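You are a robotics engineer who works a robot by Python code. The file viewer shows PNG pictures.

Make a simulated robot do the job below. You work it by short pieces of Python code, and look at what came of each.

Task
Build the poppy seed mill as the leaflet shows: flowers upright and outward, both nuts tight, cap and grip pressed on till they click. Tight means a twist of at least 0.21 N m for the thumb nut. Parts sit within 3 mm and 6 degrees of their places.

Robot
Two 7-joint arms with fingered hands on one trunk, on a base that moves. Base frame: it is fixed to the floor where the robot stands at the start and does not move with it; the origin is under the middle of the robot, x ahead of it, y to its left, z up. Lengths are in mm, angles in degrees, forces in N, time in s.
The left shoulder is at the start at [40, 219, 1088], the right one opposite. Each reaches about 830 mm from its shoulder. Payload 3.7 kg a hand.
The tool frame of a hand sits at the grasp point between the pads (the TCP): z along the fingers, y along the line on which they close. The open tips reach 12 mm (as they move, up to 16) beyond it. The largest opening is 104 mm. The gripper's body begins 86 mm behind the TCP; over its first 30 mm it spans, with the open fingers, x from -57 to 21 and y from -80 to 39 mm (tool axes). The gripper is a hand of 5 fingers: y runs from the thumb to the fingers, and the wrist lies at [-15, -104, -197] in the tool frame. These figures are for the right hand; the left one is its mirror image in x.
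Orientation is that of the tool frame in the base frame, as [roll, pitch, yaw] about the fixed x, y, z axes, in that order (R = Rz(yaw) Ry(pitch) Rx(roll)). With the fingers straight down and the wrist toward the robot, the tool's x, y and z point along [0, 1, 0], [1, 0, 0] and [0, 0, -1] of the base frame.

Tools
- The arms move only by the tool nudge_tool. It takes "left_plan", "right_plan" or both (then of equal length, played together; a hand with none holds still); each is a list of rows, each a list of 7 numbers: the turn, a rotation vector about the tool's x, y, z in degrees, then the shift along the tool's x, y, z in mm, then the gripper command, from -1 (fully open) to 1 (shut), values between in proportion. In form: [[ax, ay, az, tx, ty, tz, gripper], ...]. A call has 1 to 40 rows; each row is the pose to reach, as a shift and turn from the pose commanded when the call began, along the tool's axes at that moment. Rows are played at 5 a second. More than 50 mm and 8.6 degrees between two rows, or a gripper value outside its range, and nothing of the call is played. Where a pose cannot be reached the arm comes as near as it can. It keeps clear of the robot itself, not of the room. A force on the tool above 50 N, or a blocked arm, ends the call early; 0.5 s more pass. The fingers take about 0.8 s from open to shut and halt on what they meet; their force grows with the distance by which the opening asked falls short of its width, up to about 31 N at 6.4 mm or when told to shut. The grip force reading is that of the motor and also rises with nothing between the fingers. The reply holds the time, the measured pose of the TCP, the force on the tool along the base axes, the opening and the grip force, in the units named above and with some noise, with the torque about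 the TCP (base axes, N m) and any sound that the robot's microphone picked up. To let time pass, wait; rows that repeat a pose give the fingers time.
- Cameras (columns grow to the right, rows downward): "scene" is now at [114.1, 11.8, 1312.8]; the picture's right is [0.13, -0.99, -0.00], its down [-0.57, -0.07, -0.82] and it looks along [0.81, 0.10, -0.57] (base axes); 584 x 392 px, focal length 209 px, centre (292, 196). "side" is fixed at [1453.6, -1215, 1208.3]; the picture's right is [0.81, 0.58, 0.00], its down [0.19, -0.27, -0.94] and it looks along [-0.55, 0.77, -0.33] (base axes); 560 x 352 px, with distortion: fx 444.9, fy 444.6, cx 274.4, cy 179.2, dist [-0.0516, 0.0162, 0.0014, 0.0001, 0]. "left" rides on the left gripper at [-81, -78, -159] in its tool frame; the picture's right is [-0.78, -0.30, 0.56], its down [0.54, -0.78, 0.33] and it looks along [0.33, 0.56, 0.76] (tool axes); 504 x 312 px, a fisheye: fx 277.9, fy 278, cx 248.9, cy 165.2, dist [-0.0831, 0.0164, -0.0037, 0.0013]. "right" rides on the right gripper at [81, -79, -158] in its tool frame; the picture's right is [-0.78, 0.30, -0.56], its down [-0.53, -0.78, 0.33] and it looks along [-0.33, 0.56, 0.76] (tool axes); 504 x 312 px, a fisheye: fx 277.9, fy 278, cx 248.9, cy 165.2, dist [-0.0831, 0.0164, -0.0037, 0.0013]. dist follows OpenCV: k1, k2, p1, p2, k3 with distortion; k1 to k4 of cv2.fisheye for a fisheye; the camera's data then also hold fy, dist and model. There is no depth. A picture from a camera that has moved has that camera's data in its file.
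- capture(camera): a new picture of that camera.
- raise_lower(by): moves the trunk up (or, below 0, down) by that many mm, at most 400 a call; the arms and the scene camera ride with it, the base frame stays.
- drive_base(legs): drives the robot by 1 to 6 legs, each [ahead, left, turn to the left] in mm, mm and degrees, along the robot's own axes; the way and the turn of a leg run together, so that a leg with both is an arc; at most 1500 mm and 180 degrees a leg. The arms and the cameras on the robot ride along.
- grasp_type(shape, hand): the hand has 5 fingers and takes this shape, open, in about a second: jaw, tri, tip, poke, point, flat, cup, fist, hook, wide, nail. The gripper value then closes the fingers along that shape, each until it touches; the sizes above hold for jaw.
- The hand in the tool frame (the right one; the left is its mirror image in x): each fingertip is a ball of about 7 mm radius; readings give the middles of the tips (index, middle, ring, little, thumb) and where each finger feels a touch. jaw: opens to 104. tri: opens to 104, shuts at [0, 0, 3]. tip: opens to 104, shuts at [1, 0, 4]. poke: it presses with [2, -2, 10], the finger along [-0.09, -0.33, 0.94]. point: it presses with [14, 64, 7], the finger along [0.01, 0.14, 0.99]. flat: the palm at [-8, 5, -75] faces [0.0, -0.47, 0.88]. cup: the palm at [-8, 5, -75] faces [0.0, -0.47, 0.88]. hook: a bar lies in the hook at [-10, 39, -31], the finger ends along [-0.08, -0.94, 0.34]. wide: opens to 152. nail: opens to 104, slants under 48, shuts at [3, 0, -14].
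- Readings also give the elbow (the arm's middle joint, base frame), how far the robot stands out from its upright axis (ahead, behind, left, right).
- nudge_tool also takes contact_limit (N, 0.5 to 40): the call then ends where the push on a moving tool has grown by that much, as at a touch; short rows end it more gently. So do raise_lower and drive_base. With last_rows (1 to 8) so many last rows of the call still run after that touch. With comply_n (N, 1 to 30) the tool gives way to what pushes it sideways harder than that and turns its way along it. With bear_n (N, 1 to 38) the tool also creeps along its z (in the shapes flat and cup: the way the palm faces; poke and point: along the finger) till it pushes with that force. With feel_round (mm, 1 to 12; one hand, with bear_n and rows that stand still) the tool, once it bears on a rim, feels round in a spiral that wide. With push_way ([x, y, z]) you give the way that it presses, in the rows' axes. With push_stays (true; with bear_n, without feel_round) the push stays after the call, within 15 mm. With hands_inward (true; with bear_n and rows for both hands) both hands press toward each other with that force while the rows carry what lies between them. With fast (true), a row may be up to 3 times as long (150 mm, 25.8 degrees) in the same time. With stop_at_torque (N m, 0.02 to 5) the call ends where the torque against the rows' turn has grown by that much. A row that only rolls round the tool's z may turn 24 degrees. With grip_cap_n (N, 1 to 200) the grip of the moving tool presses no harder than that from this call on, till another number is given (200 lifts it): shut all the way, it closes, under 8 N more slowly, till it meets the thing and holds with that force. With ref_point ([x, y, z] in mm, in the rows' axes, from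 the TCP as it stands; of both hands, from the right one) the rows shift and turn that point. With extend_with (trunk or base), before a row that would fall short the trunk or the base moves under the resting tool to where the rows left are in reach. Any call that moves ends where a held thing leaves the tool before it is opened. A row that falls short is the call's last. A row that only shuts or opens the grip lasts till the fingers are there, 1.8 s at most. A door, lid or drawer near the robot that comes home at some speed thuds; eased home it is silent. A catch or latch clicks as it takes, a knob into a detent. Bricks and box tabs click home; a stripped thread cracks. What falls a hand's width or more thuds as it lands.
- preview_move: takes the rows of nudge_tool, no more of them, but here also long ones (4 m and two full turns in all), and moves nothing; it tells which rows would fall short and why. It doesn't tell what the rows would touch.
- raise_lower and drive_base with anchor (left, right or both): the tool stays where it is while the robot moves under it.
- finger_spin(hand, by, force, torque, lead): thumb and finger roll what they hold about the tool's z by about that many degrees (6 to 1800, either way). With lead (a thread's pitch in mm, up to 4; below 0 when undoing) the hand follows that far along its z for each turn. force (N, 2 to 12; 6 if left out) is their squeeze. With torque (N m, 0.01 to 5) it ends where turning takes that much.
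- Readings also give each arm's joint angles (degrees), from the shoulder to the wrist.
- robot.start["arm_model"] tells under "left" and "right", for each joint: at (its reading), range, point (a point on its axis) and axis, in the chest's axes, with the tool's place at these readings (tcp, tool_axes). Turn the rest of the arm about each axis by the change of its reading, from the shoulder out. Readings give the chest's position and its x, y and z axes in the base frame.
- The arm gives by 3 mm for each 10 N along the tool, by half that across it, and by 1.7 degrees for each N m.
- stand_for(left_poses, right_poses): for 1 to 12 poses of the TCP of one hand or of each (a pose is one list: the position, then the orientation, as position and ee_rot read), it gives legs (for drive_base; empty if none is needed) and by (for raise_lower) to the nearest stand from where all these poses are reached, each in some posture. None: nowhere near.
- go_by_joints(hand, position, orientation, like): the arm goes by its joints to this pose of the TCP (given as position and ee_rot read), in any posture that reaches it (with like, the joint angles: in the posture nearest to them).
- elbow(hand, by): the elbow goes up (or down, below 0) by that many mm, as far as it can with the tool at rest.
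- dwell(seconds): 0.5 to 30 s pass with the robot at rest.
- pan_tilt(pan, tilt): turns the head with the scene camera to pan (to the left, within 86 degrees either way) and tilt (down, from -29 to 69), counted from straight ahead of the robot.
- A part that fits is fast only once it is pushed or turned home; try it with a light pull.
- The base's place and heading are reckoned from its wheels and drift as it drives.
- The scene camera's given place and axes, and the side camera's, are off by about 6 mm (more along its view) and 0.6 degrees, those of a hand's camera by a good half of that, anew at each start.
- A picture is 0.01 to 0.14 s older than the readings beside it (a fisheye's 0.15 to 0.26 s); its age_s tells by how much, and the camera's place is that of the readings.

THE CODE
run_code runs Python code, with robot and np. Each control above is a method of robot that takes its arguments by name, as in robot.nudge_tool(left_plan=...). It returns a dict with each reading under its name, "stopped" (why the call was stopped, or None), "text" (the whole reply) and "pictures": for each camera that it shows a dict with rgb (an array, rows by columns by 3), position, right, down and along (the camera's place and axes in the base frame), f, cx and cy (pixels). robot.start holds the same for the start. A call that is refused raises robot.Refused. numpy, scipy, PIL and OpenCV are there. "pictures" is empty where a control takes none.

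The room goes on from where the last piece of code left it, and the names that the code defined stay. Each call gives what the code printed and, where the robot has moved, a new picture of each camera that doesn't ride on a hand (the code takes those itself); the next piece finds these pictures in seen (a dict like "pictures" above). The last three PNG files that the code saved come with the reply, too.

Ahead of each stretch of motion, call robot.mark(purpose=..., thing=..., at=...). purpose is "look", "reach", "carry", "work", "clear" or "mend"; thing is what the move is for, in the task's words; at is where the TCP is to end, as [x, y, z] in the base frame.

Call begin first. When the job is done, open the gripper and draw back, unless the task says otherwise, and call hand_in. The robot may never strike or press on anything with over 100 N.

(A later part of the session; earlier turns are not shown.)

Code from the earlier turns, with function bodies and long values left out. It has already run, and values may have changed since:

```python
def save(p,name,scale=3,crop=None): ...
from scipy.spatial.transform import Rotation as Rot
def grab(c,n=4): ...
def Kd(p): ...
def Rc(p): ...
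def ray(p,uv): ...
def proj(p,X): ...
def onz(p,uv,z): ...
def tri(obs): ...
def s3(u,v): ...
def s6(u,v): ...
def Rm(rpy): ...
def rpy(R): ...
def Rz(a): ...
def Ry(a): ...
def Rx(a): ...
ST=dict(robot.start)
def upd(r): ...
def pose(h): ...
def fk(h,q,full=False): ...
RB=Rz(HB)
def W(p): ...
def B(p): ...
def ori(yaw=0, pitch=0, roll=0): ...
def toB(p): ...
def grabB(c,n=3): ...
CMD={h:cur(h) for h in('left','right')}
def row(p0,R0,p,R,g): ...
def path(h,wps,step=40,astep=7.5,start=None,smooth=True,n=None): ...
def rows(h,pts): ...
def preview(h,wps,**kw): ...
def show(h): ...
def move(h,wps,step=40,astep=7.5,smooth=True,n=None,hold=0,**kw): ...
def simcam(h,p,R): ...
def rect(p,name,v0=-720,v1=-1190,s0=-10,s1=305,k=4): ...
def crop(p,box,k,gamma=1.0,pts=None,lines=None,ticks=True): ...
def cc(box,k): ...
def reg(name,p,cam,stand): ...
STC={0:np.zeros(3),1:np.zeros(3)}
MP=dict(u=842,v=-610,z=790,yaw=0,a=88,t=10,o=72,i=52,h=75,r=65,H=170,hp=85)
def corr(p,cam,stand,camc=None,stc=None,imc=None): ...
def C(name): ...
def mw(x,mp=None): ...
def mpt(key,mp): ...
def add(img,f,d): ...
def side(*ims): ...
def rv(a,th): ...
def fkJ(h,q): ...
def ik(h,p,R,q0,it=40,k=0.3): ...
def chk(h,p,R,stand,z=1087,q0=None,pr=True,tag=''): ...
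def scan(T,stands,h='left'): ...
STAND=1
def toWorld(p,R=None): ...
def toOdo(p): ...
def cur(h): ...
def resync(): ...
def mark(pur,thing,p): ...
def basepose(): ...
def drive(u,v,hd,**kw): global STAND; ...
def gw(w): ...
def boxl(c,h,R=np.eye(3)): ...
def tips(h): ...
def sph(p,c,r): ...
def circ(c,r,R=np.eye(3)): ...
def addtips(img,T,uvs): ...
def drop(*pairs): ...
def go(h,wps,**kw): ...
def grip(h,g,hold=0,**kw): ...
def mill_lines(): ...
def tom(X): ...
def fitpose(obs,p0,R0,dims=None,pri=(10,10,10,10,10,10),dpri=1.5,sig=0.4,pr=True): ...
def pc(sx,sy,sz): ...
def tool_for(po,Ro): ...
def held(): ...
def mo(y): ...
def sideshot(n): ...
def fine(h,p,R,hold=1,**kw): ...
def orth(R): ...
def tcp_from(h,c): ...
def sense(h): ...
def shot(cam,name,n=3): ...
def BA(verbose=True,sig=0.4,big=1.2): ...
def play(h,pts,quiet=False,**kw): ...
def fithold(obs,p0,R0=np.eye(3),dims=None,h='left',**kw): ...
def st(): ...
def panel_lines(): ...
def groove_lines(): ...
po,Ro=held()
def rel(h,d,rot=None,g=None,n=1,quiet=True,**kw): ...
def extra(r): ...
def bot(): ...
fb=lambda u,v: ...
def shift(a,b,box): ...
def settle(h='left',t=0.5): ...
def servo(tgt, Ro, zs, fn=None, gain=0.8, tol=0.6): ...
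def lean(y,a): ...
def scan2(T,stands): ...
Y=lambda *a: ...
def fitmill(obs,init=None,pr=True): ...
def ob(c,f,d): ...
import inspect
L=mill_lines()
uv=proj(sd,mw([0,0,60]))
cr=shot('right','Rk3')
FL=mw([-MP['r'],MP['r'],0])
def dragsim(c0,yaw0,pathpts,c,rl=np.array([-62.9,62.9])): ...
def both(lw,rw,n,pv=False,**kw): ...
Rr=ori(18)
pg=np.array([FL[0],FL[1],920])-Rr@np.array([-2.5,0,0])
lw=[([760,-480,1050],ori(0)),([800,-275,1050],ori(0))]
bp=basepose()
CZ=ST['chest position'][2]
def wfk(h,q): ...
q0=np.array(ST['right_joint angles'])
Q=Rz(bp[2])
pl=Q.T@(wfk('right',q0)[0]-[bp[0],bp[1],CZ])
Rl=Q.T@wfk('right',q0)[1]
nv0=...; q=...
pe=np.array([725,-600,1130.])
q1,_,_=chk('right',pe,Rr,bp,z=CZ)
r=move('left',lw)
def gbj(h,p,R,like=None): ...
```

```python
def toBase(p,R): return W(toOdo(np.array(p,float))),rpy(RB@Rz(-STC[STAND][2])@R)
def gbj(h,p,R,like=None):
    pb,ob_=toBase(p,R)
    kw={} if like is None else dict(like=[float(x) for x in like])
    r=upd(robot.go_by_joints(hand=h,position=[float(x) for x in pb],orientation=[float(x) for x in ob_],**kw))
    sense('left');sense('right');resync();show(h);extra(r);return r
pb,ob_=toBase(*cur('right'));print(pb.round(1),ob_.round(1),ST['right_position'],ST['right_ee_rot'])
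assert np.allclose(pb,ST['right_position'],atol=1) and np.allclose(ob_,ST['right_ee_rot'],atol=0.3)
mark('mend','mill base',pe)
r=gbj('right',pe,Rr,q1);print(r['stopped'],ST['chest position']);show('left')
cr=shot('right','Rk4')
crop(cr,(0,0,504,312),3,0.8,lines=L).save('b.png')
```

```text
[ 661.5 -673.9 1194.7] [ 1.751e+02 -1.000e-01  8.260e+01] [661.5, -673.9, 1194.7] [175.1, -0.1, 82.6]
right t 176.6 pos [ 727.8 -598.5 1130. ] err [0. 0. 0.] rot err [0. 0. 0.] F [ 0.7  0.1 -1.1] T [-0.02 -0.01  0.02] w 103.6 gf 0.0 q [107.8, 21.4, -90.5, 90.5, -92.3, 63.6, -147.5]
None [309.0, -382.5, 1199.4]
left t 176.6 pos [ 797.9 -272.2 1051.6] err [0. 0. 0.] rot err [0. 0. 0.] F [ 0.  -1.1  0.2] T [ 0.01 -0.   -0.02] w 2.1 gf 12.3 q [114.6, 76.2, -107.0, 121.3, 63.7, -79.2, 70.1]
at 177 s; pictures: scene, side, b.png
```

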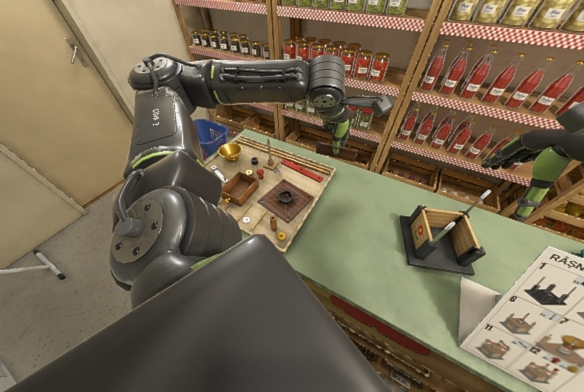

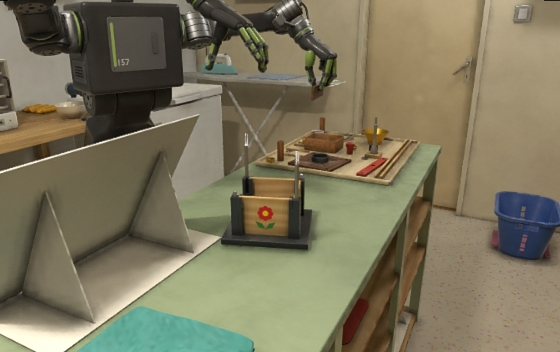

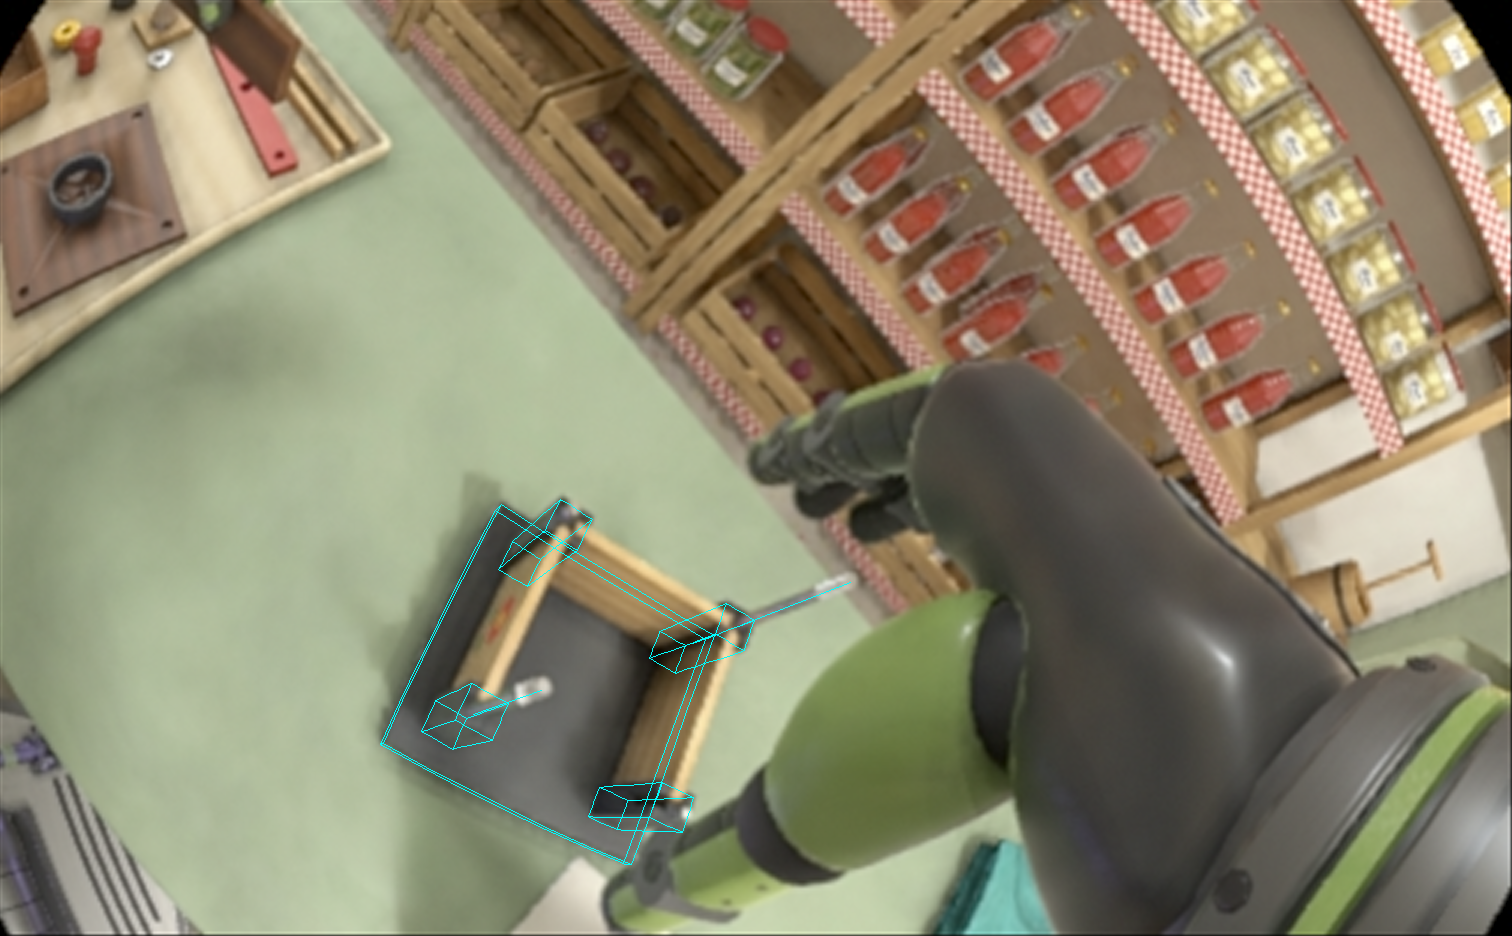

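```python
pg=np.array([FL[0],FL[1],922])-Rr@np.array([-2.5,0,0])
preview('right',[(pg+[0,0,80],Rr,gw(44)),(pg,Rr),(pg+[38,73,0],Rr),(pg+[38,73,100],Rr)]);
mark('mend','mill base',pg)
r=move('right',[(pg+[0,0,80],Rr,gw(44))])
r=move('right',[(pg,Rr)],step=12,contact_limit=5)
print(r['stopped'],ST['right_fingertips'])
settle('right');cr=shot('right','Rk5')
crop(cr,(100,100,400,312),5,0.8,lines=L).save('b.png')
```

```text
12 rows: every row is in reach
right fingertips at the last pose, as now bent (base frame): [[904.0, -352.0, 1019.0], [913.0, -367.0, 1018.0], [921.0, -382.0, 1022.0], [926.0, -396.0, 1041.0], [803.0, -412.0, 1020.0]]
right t 177.9 pos [ 741.1 -594.6 1002.8] err [-0.5 -0.   0.8] rot err [0.  0.1 0. ] F [-0.4 -0.2  0.2] T [0.02 0.01 0.  ] w 47.3 gf 0.0 q [96.4, 20.0, -98.8, 91.7, -106.5, 52.1, -141.2]
right t 181.4 pos [ 740.1 -594.7  922.9] err [-1.5 -0.1  0.9] rot err [0.  0.2 0. ] F [0.  0.1 0.8] T [0.   0.   0.02] w 43.9 gf 0.1 q [88.4, 18.9, -102.8, 89.8, -116.3, 46.3, -137.4]
None [[6.1, 28.8, 4.3], [-10.6, 29.7, 3.6], [-27.3, 30.5, -0.6], [-42.2, 32.5, -12.1], [0.1, -30.2, 3.1]]
at 182 s; pictures: scene, side, b.png
```

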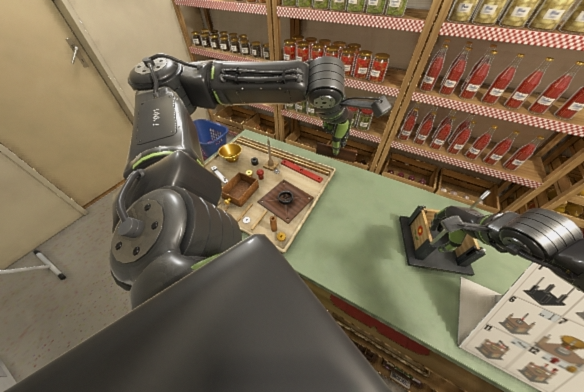

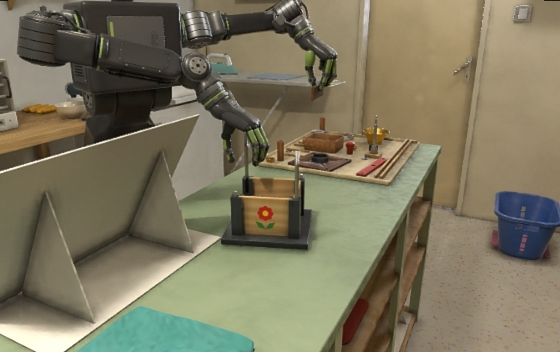

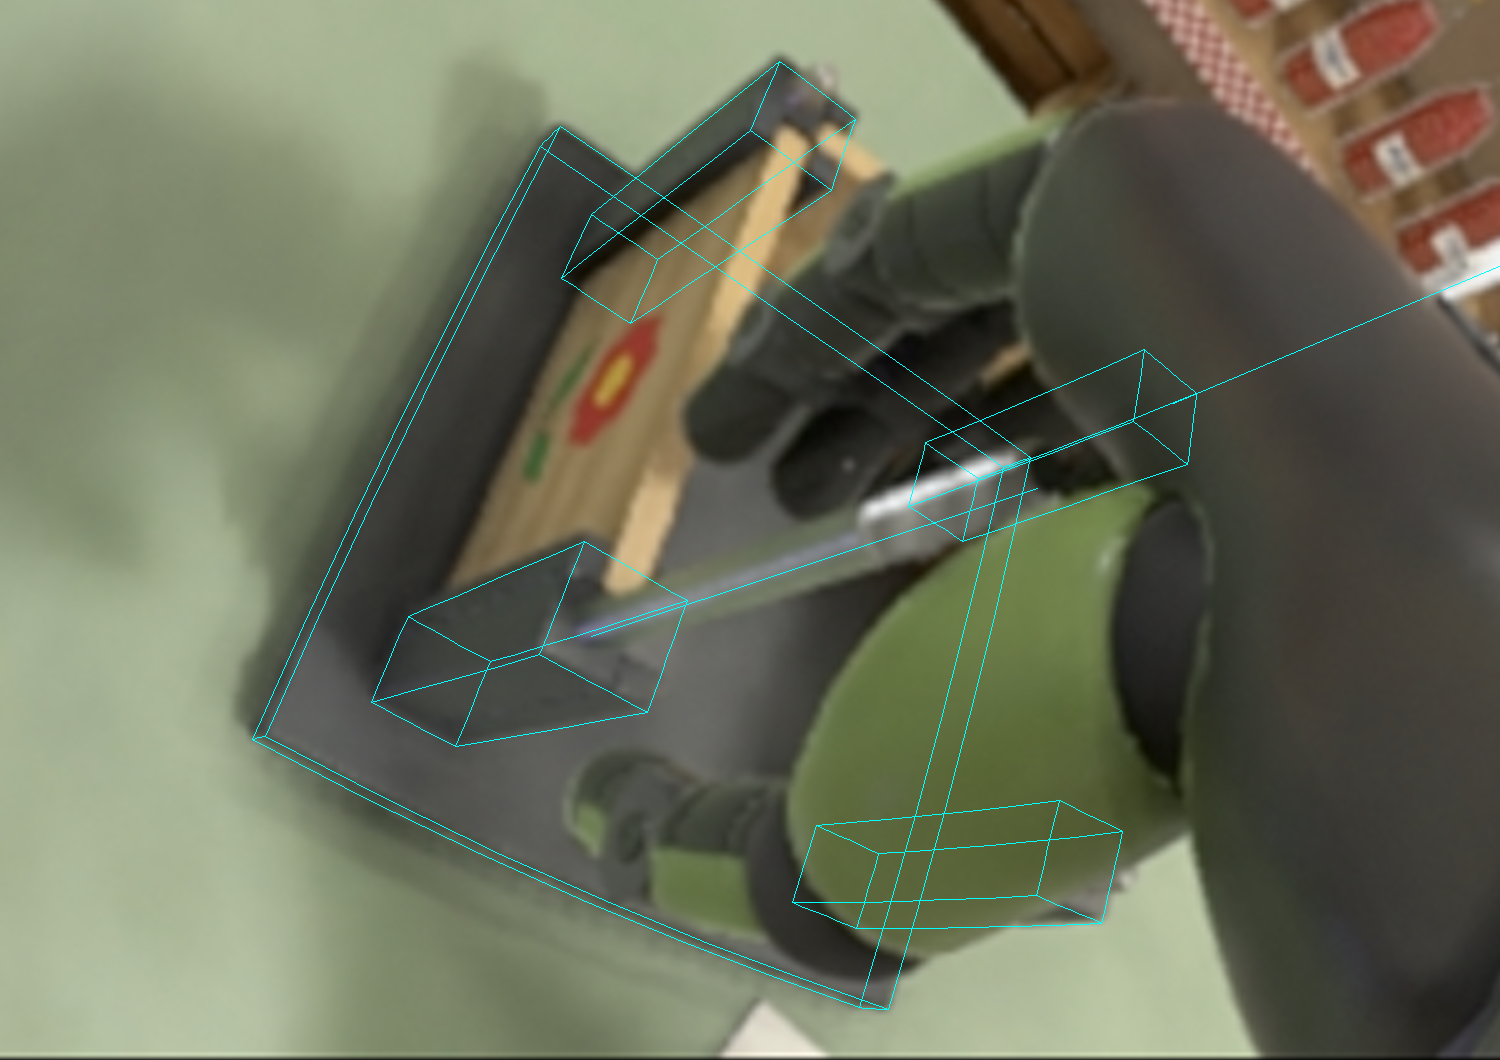

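```python
pg=np.array([FL[0],FL[1],922])-Rr@np.array([-1.0,0,0])
resync()
move('right',[(pg,Rr,gw(14))],n=2,quiet=True)
r=grip('right',1.0,hold=1,grip_cap_n=22)
print(ST['right_fingertips'],ST.get('right_touch'))
dv=np.array([780,-524,0])-np.array([FL[0],FL[1],0]);dn=dv/np.linalg.norm(dv)
mark('mend','mill base',pg+dv)
r=move('right',[(pg+dn*20,Rr)],step=5,contact_limit=35)
print(ST['right_fingertips'],ST.get('right_touch'))
settle('right');cr=shot('right','Rk6');sd=sideshot('Dk6')
crop(cr,(100,100,400,312),5,0.8,lines=L).save('b.png')
crop(sd,(uv[0]-80,uv[1]-100,uv[0]+80,uv[1]+60),7,0.8,lines=L).save('c.png')
```

```text
right t 184.1 pos [ 737.5 -595.9  921.8] err [-4.6  0.2 -0.2] rot err [-0.   0.3  0. ] F [-7.7  2.1  0.2] T [-0.04 -0.02  0.  ] w 6.4 gf 21.9 q [88.2, 19.0, -102.9, 89.6, -116.0, 46.0, -137.9]
[[5.3, 2.2, 0.7], [-11.0, 5.1, 1.1], [-26.8, 4.9, 0.5], [-42.9, 7.8, -12.2], [-0.7, -1.4, -1.2]] [None, [-6.3, 8.1, 1.6], None, None, [0.5, 2.9, -0.8]]
right t 185.6 pos [ 745.5 -587.2  920.9] err [0. 0. 0.] rot err [0. 0. 0.] F [-15.1 -10.5   3. ] T [-0.01  0.01 -0.11] w 1.1 gf 22.1 q [88.0, 16.0, -102.7, 86.7, -115.9, 47.0, -137.5]
[[6.4, -3.0, 1.2], [-10.4, 0.6, -0.2], [-26.5, 1.9, 0.2], [-42.0, 3.2, -12.2], [-1.5, -5.2, 1.1]] [[1.0, 4.0, -12.4], [-6.1, 3.0, -1.9], None, None, [-1.1, -0.9, 0.1]]
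at 186 s; pictures: scene, side, b.png, c.png
```

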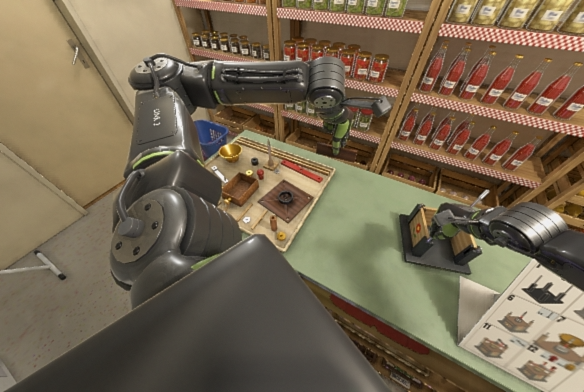

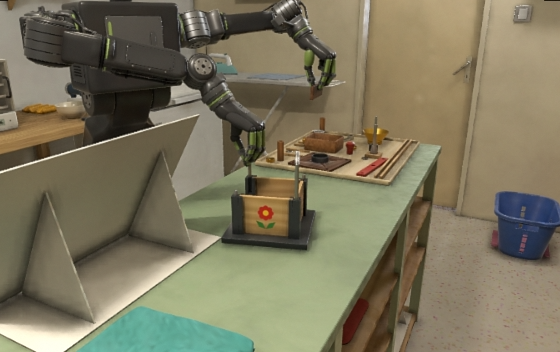

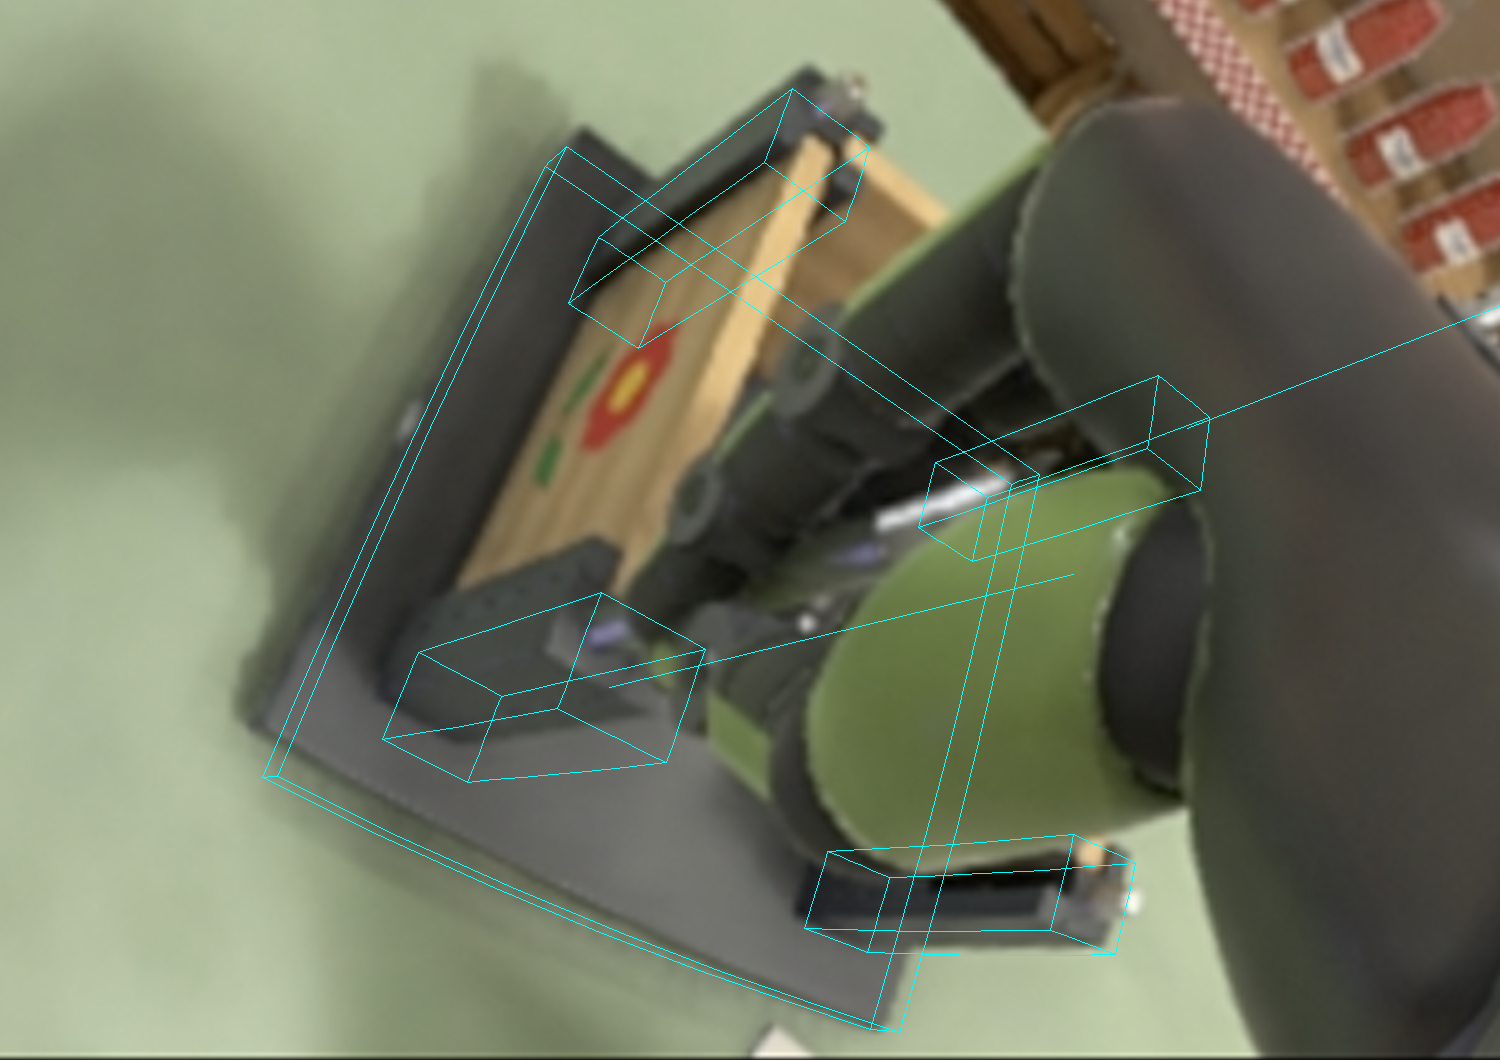

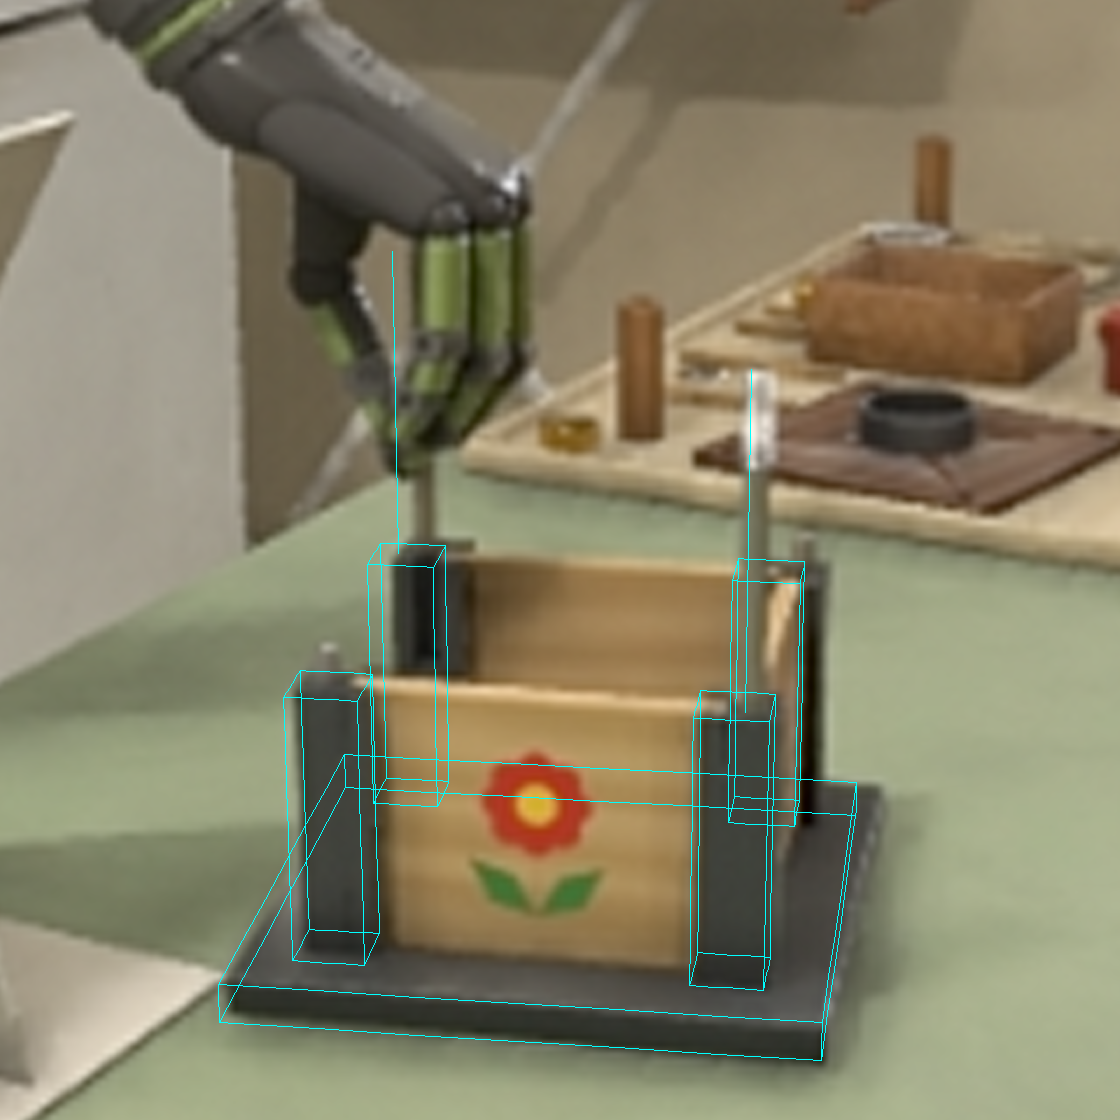

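```python
pt=np.array([781.5,-519,921.5])
CMD['right']=(pg+dn*20,Rr) if False else cur('right')
r=move('right',[(pt,Rr)],step=5,contact_limit=30)
print(r['stopped'],ST['right_fingertips'],ST.get('right_touch'))
sd=sideshot('Dk7');cs=shot('scene','Sk7')
p_,R_=cur('right');rod=p_+R_@[-2,4,0];c_,y_=dragsim([822.1,-636.6],18.6,[rod[:2]],100);print(rod,c_,y_)
MP.update(u=c_[0],v=c_[1],yaw=y_)
def rods(): return [[mw([-s*MP['r'],s*MP['r'],84]),mw([-s*MP['r'],s*MP['r'],MP['H']])] for s in(1,-1)]
crop(sd,(uv[0]-60,uv[1]-100,uv[0]+100,uv[1]+60),7,0.8,lines=mill_lines()+rods()).save('c.png')
```

```text
right t 189.8 pos [ 782.6 -520.7  920.8] err [ 1.1 -1.7 -0.7] rot err [-0.1 -0.   0. ] F [-12.3 -13.4   0. ] T [-0.04  0.01 -0.05] w 0.8 gf 21.5 q [86.6, 3.0, -101.5, 74.0, -114.6, 47.4, -138.1]
None [[5.2, -3.0, 0.6], [-10.4, 0.6, -0.2], [-27.4, 0.5, 1.4], [-42.2, 3.4, -13.2], [-1.0, -5.9, 1.0]] [None, [-7.1, 3.0, -1.0], None, None, [-1.6, -1.6, 1.1]]
[ 787.06808691 -521.33877371  920.77204565] [ 843.1 -590.5] -6.0
at 190 s; pictures: scene, side, c.png
```

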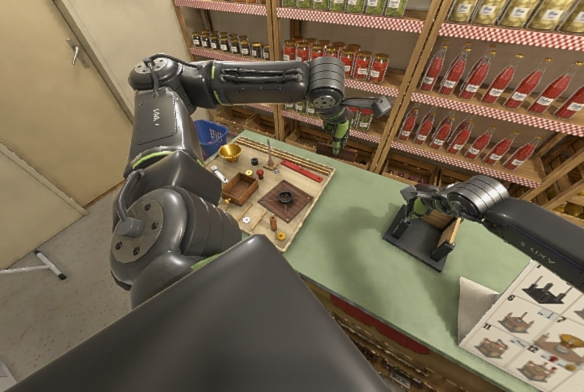

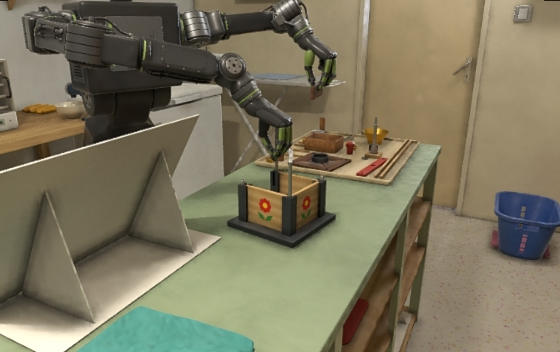

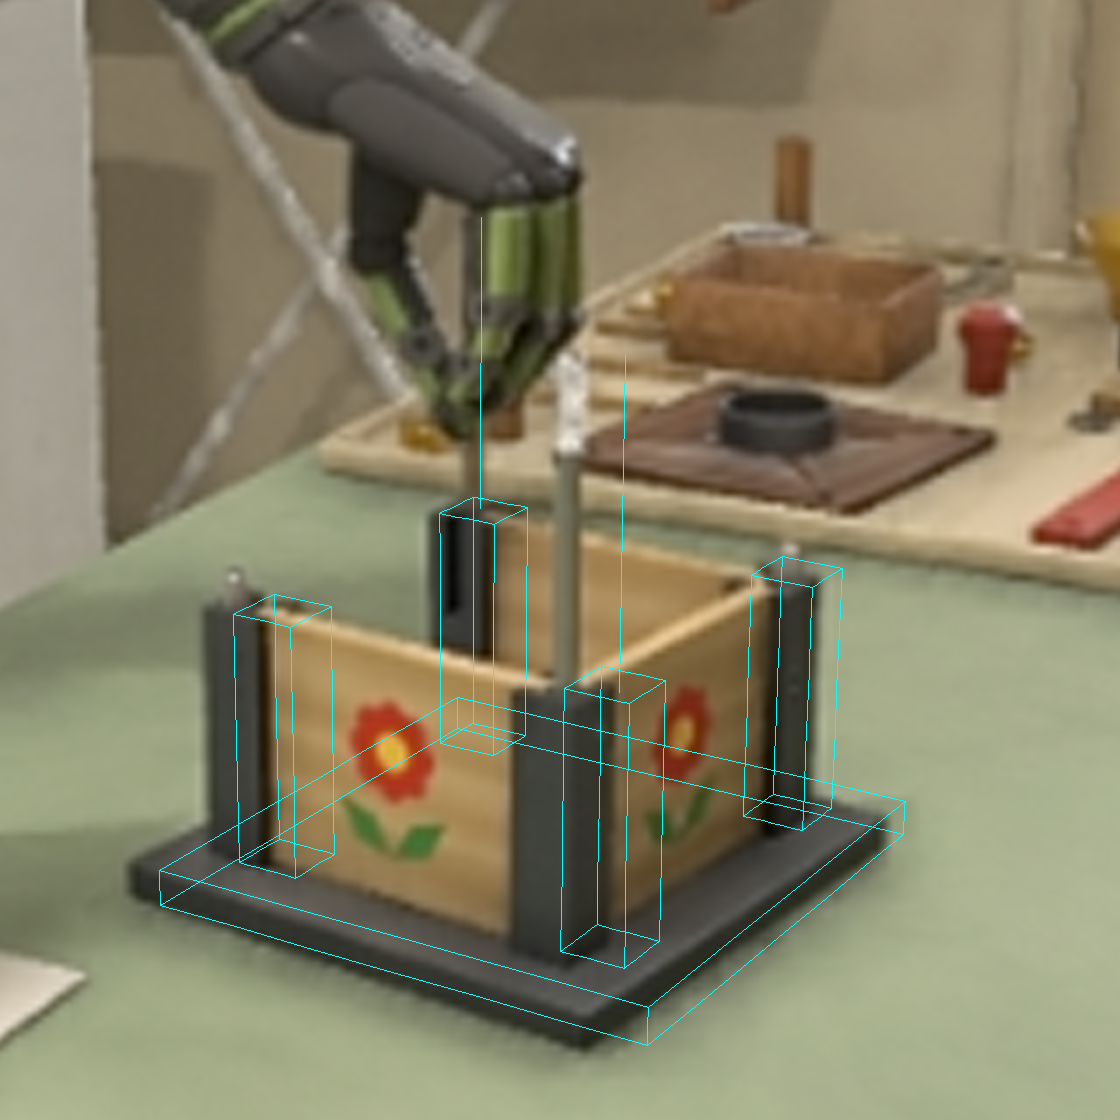

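```python
resync();p_,_=cur('right')
mark('clear','mill base',np.array([600,-790,1130.]))
r=move('right',[(p_+[-4,-4,0],Rr,gw(40))],n=3,hold=1,grip_cap_n=200)
r=move('right',[(p_+[-4,-4,95],Rr)],step=25)
settle('right');cr=shot('right','Rk8');sd=sideshot('Dk8');cs=shot('scene','Sk8')
crop(cr,(100,100,400,312),6,0.7).save('b.png')
crop(sd,(210,130,360,260),10,0.7).save('c.png')
def camat(h,p,R,ref):
    pr,Rr_=cur(h);T=R@Rr_.T;c=dict(ref)
    c['position']=np.array(p)+T@(np.array(ref['position'])-pr)
    for k in('right','down','along'): c[k]=T@np.array(ref[k])
    return c
for p,y in[((600,-790,1130),15),((600,-790,1130),0),((620,-800,1100),10),((640,-830,1100),20)]:
    c=camat('right',p,ori(y),cr);print(p,y,[proj(c,np.array(x)).round() for x in[(830,-595,796),(830,-595,1040),(780,-520,980),(880,-670,980)]],np.round(c['position']));chk('right',p,ori(y),bp,z=CZ)
```

```text
right t 191.0 pos [ 782.7 -515.6  923. ] err [0. 0. 0.] rot err [0. 0. 0.] F [ 0.4 -0.1 -0.6] T [-0.   -0.02  0.01] w 41.8 gf 0.0 q [86.8, 3.7, -101.3, 75.3, -115.0, 46.8, -137.6]
right t 192.4 pos [ 779.4 -523.7 1016.7] err [0.7 1.  0.9] rot err [ 0.2 -0.   0.2] F [-0.6  0.2  0.4] T [ 0.03 -0.09  0.  ] w 41.2 gf 0.0 q [95.8, 6.1, -95.8, 78.7, -105.4, 54.8, -141.4]
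(600, -790, 1130) 15 [array([151., 103.]), array([200.,  23.]), array([136.,  30.]), array([230.,  67.])] [ 505. -732. 1288.]
           right err 0 margin 7 [  94   57  -71  109  -90   75 -165] elbow [ 258. -953. 1222.]
(600, -790, 1130) 0 [array([116., 100.]), array([152.,  12.]), array([87., 33.]), array([190.,  48.])] [ 523. -709. 1288.]
           right err 0 margin 28 [ 112   58  -93  113  -94   69 -144] elbow [ 246. -949. 1271.]
(620, -800, 1100) 10 [array([133.,  96.]), array([180.,   4.]), array([111.,  17.]), array([216.,  50.])] [ 531. -734. 1258.]
           right err 0 margin 12 [ 106   57  -92  107  -90   63 -160] elbow [ 255. -951. 1253.]
(640, -830, 1100) 20 [array([141.,  93.]), array([191.,   4.]), array([126.,  10.]), array([223.,  55.])] [ 540. -780. 1258.]
           right err 33 margin 0 [  86   53  -66   96  -90   74 -172] elbow [ 281. -948. 1194.]
at 193 s; pictures: scene, side, b.png, c.png
```

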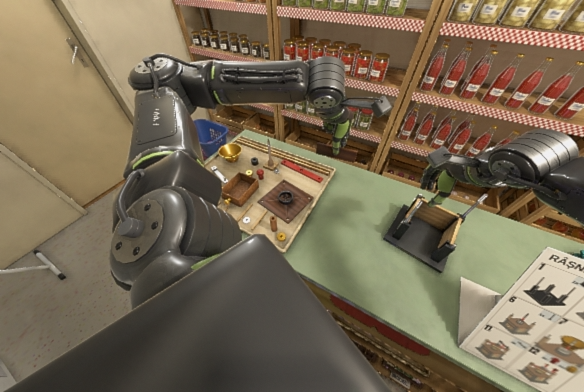

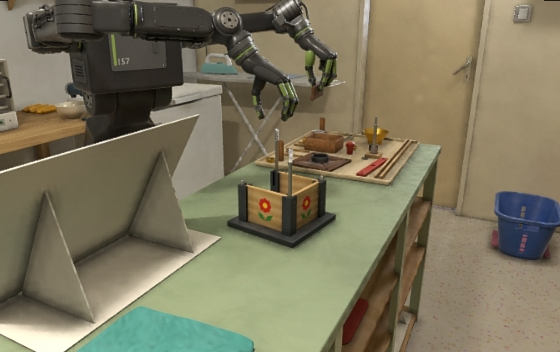

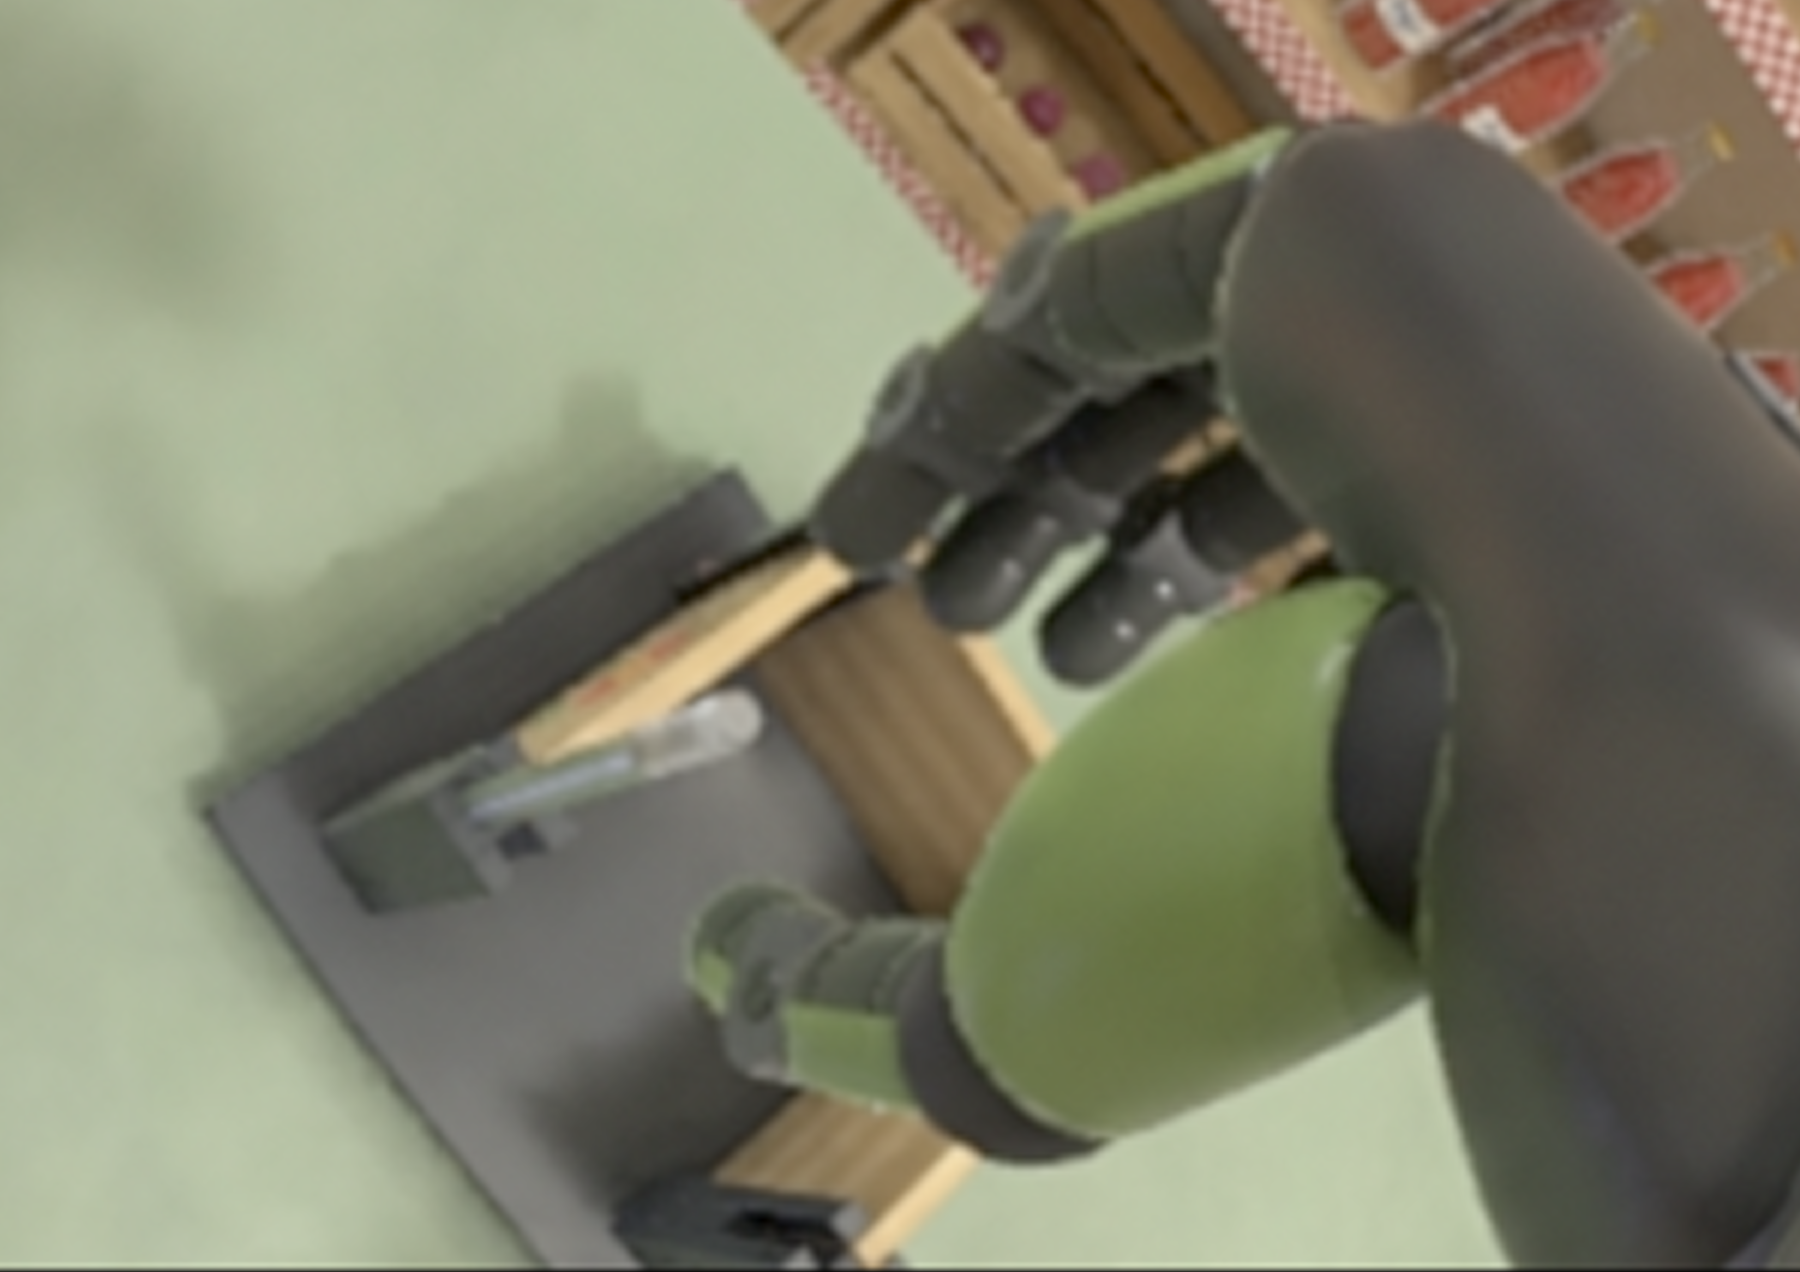

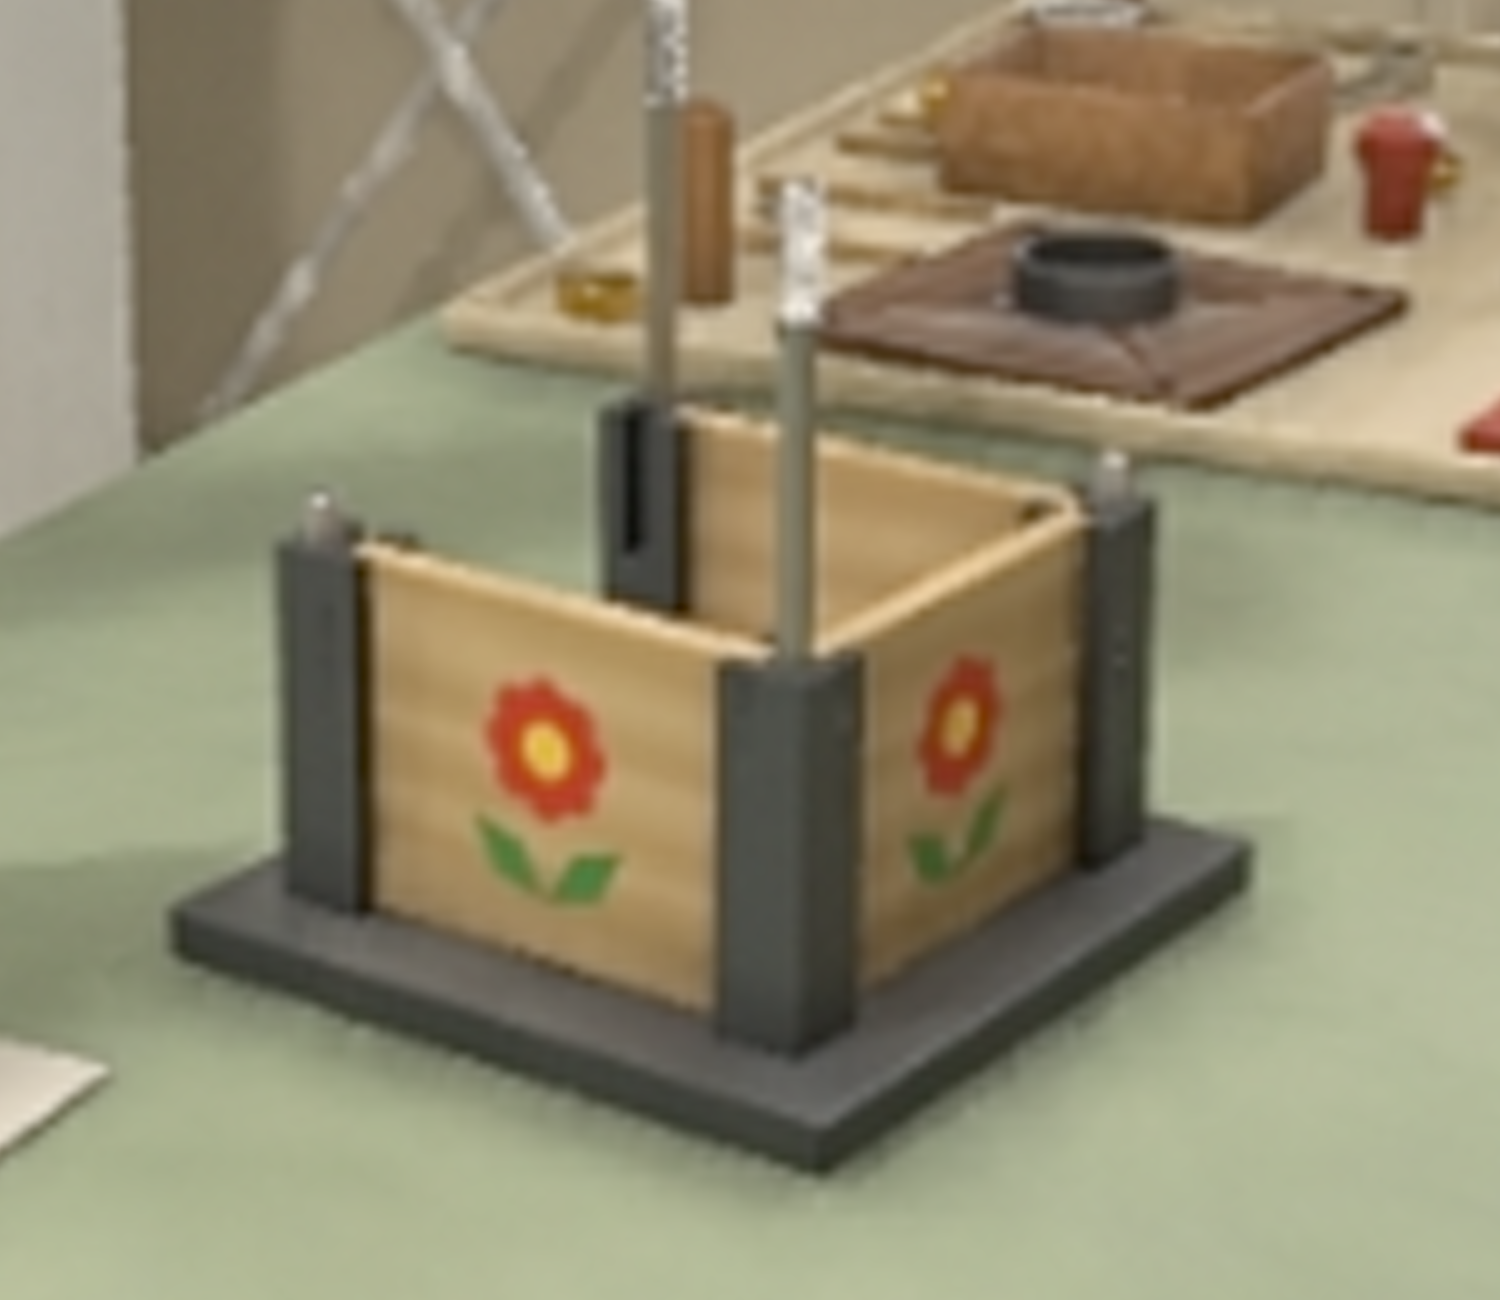

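```python
obsM=ob(sd,cc((210,130),10),{'-a,-a,0':(168,912),'a,-a,0':(822,1128),'a,a,0':(1252,845),'a,-a,-t':(822,1173),'-a,-a,-t':(172,955),'r,-r,H':(803,180),'-r,-r,hp':(321,495),'r,r,hp':(1113,453)})
obsM+=ob(cr,cc((100,100),6),{'-a,a,0':(210,808),'a,a,0':(735,468),'-r,r,H':(737,715)})
fitmill(obsM)
L=mill_lines()+rods()
crop(cr,(100,100,400,312),5,0.7,lines=L).save('b.png')
crop(cs,(370,170,500,290),9,0.7,lines=L).save('c.png')
for p,y,a in[((600,-790,1130),0,15),((600,-780,1110),5,15),((600,-790,1090),5,20)]:
    R=Rz(y)@lean(0,a)
    c=camat('right',p,R,cr);print(p,y,[proj(c,np.array(x)).round() for x in[(830,-595,796),(830,-595,1040),(780,-520,980),(880,-670,980)]],np.round(c['position']));chk('right',p,R,bp,z=CZ)
pk=np.array([590,-785,1120.]);Rk=Rz(3)@lean(0,15)
rw=[([700,-620,1110],ori(12)),(pk,Rk,-1)]
preview('right',rw);
```

```text
mill [ 835.58 -595.42  -10.45] res [ 0.2 -0.9 -0.1 -0.6  0.3 -0.6 -0.1  0.3 -0.1 -0.2 -0.2  0.5  0.2 -0.
  0.3  0.5  0.3  0.1  0.1 -0.6 -0.2  0.3]
(600, -790, 1130) 0 [array([ 89., 143.]), array([129.,  48.]), array([66., 67.]), array([162.,  87.])] [ 485. -709. 1263.]
           right err 0 margin 19 [ 110   67  -94  125 -108   56 -136] elbow [ 201. -958. 1251.]
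(600, -780, 1110) 5 [array([106., 140.]), array([154.,  45.]), array([88., 60.]), array([185.,  88.])] [ 479. -710. 1243.]
           right err 0 margin 19 [ 113   67 -102  125 -108   49 -140] elbow [ 198. -957. 1254.]
(600, -790, 1090) 5 [array([ 96., 146.]), array([147.,  43.]), array([81., 58.]), array([177.,  89.])] [ 467. -721. 1212.]
           right err 0 margin 16 [ 107   71 -102  128 -118   42 -137] elbow [ 179. -960. 1234.]
9 rows: every row is in reach
right fingertips at the last pose, as now bent (base frame): [[740.0, -663.0, 1122.0], [743.0, -680.0, 1122.0], [746.0, -696.0, 1126.0], [748.0, -711.0, 1139.0], [689.0, -681.0, 1109.0]]
at 193 s; pictures: scene, side, b.png, c.png
```

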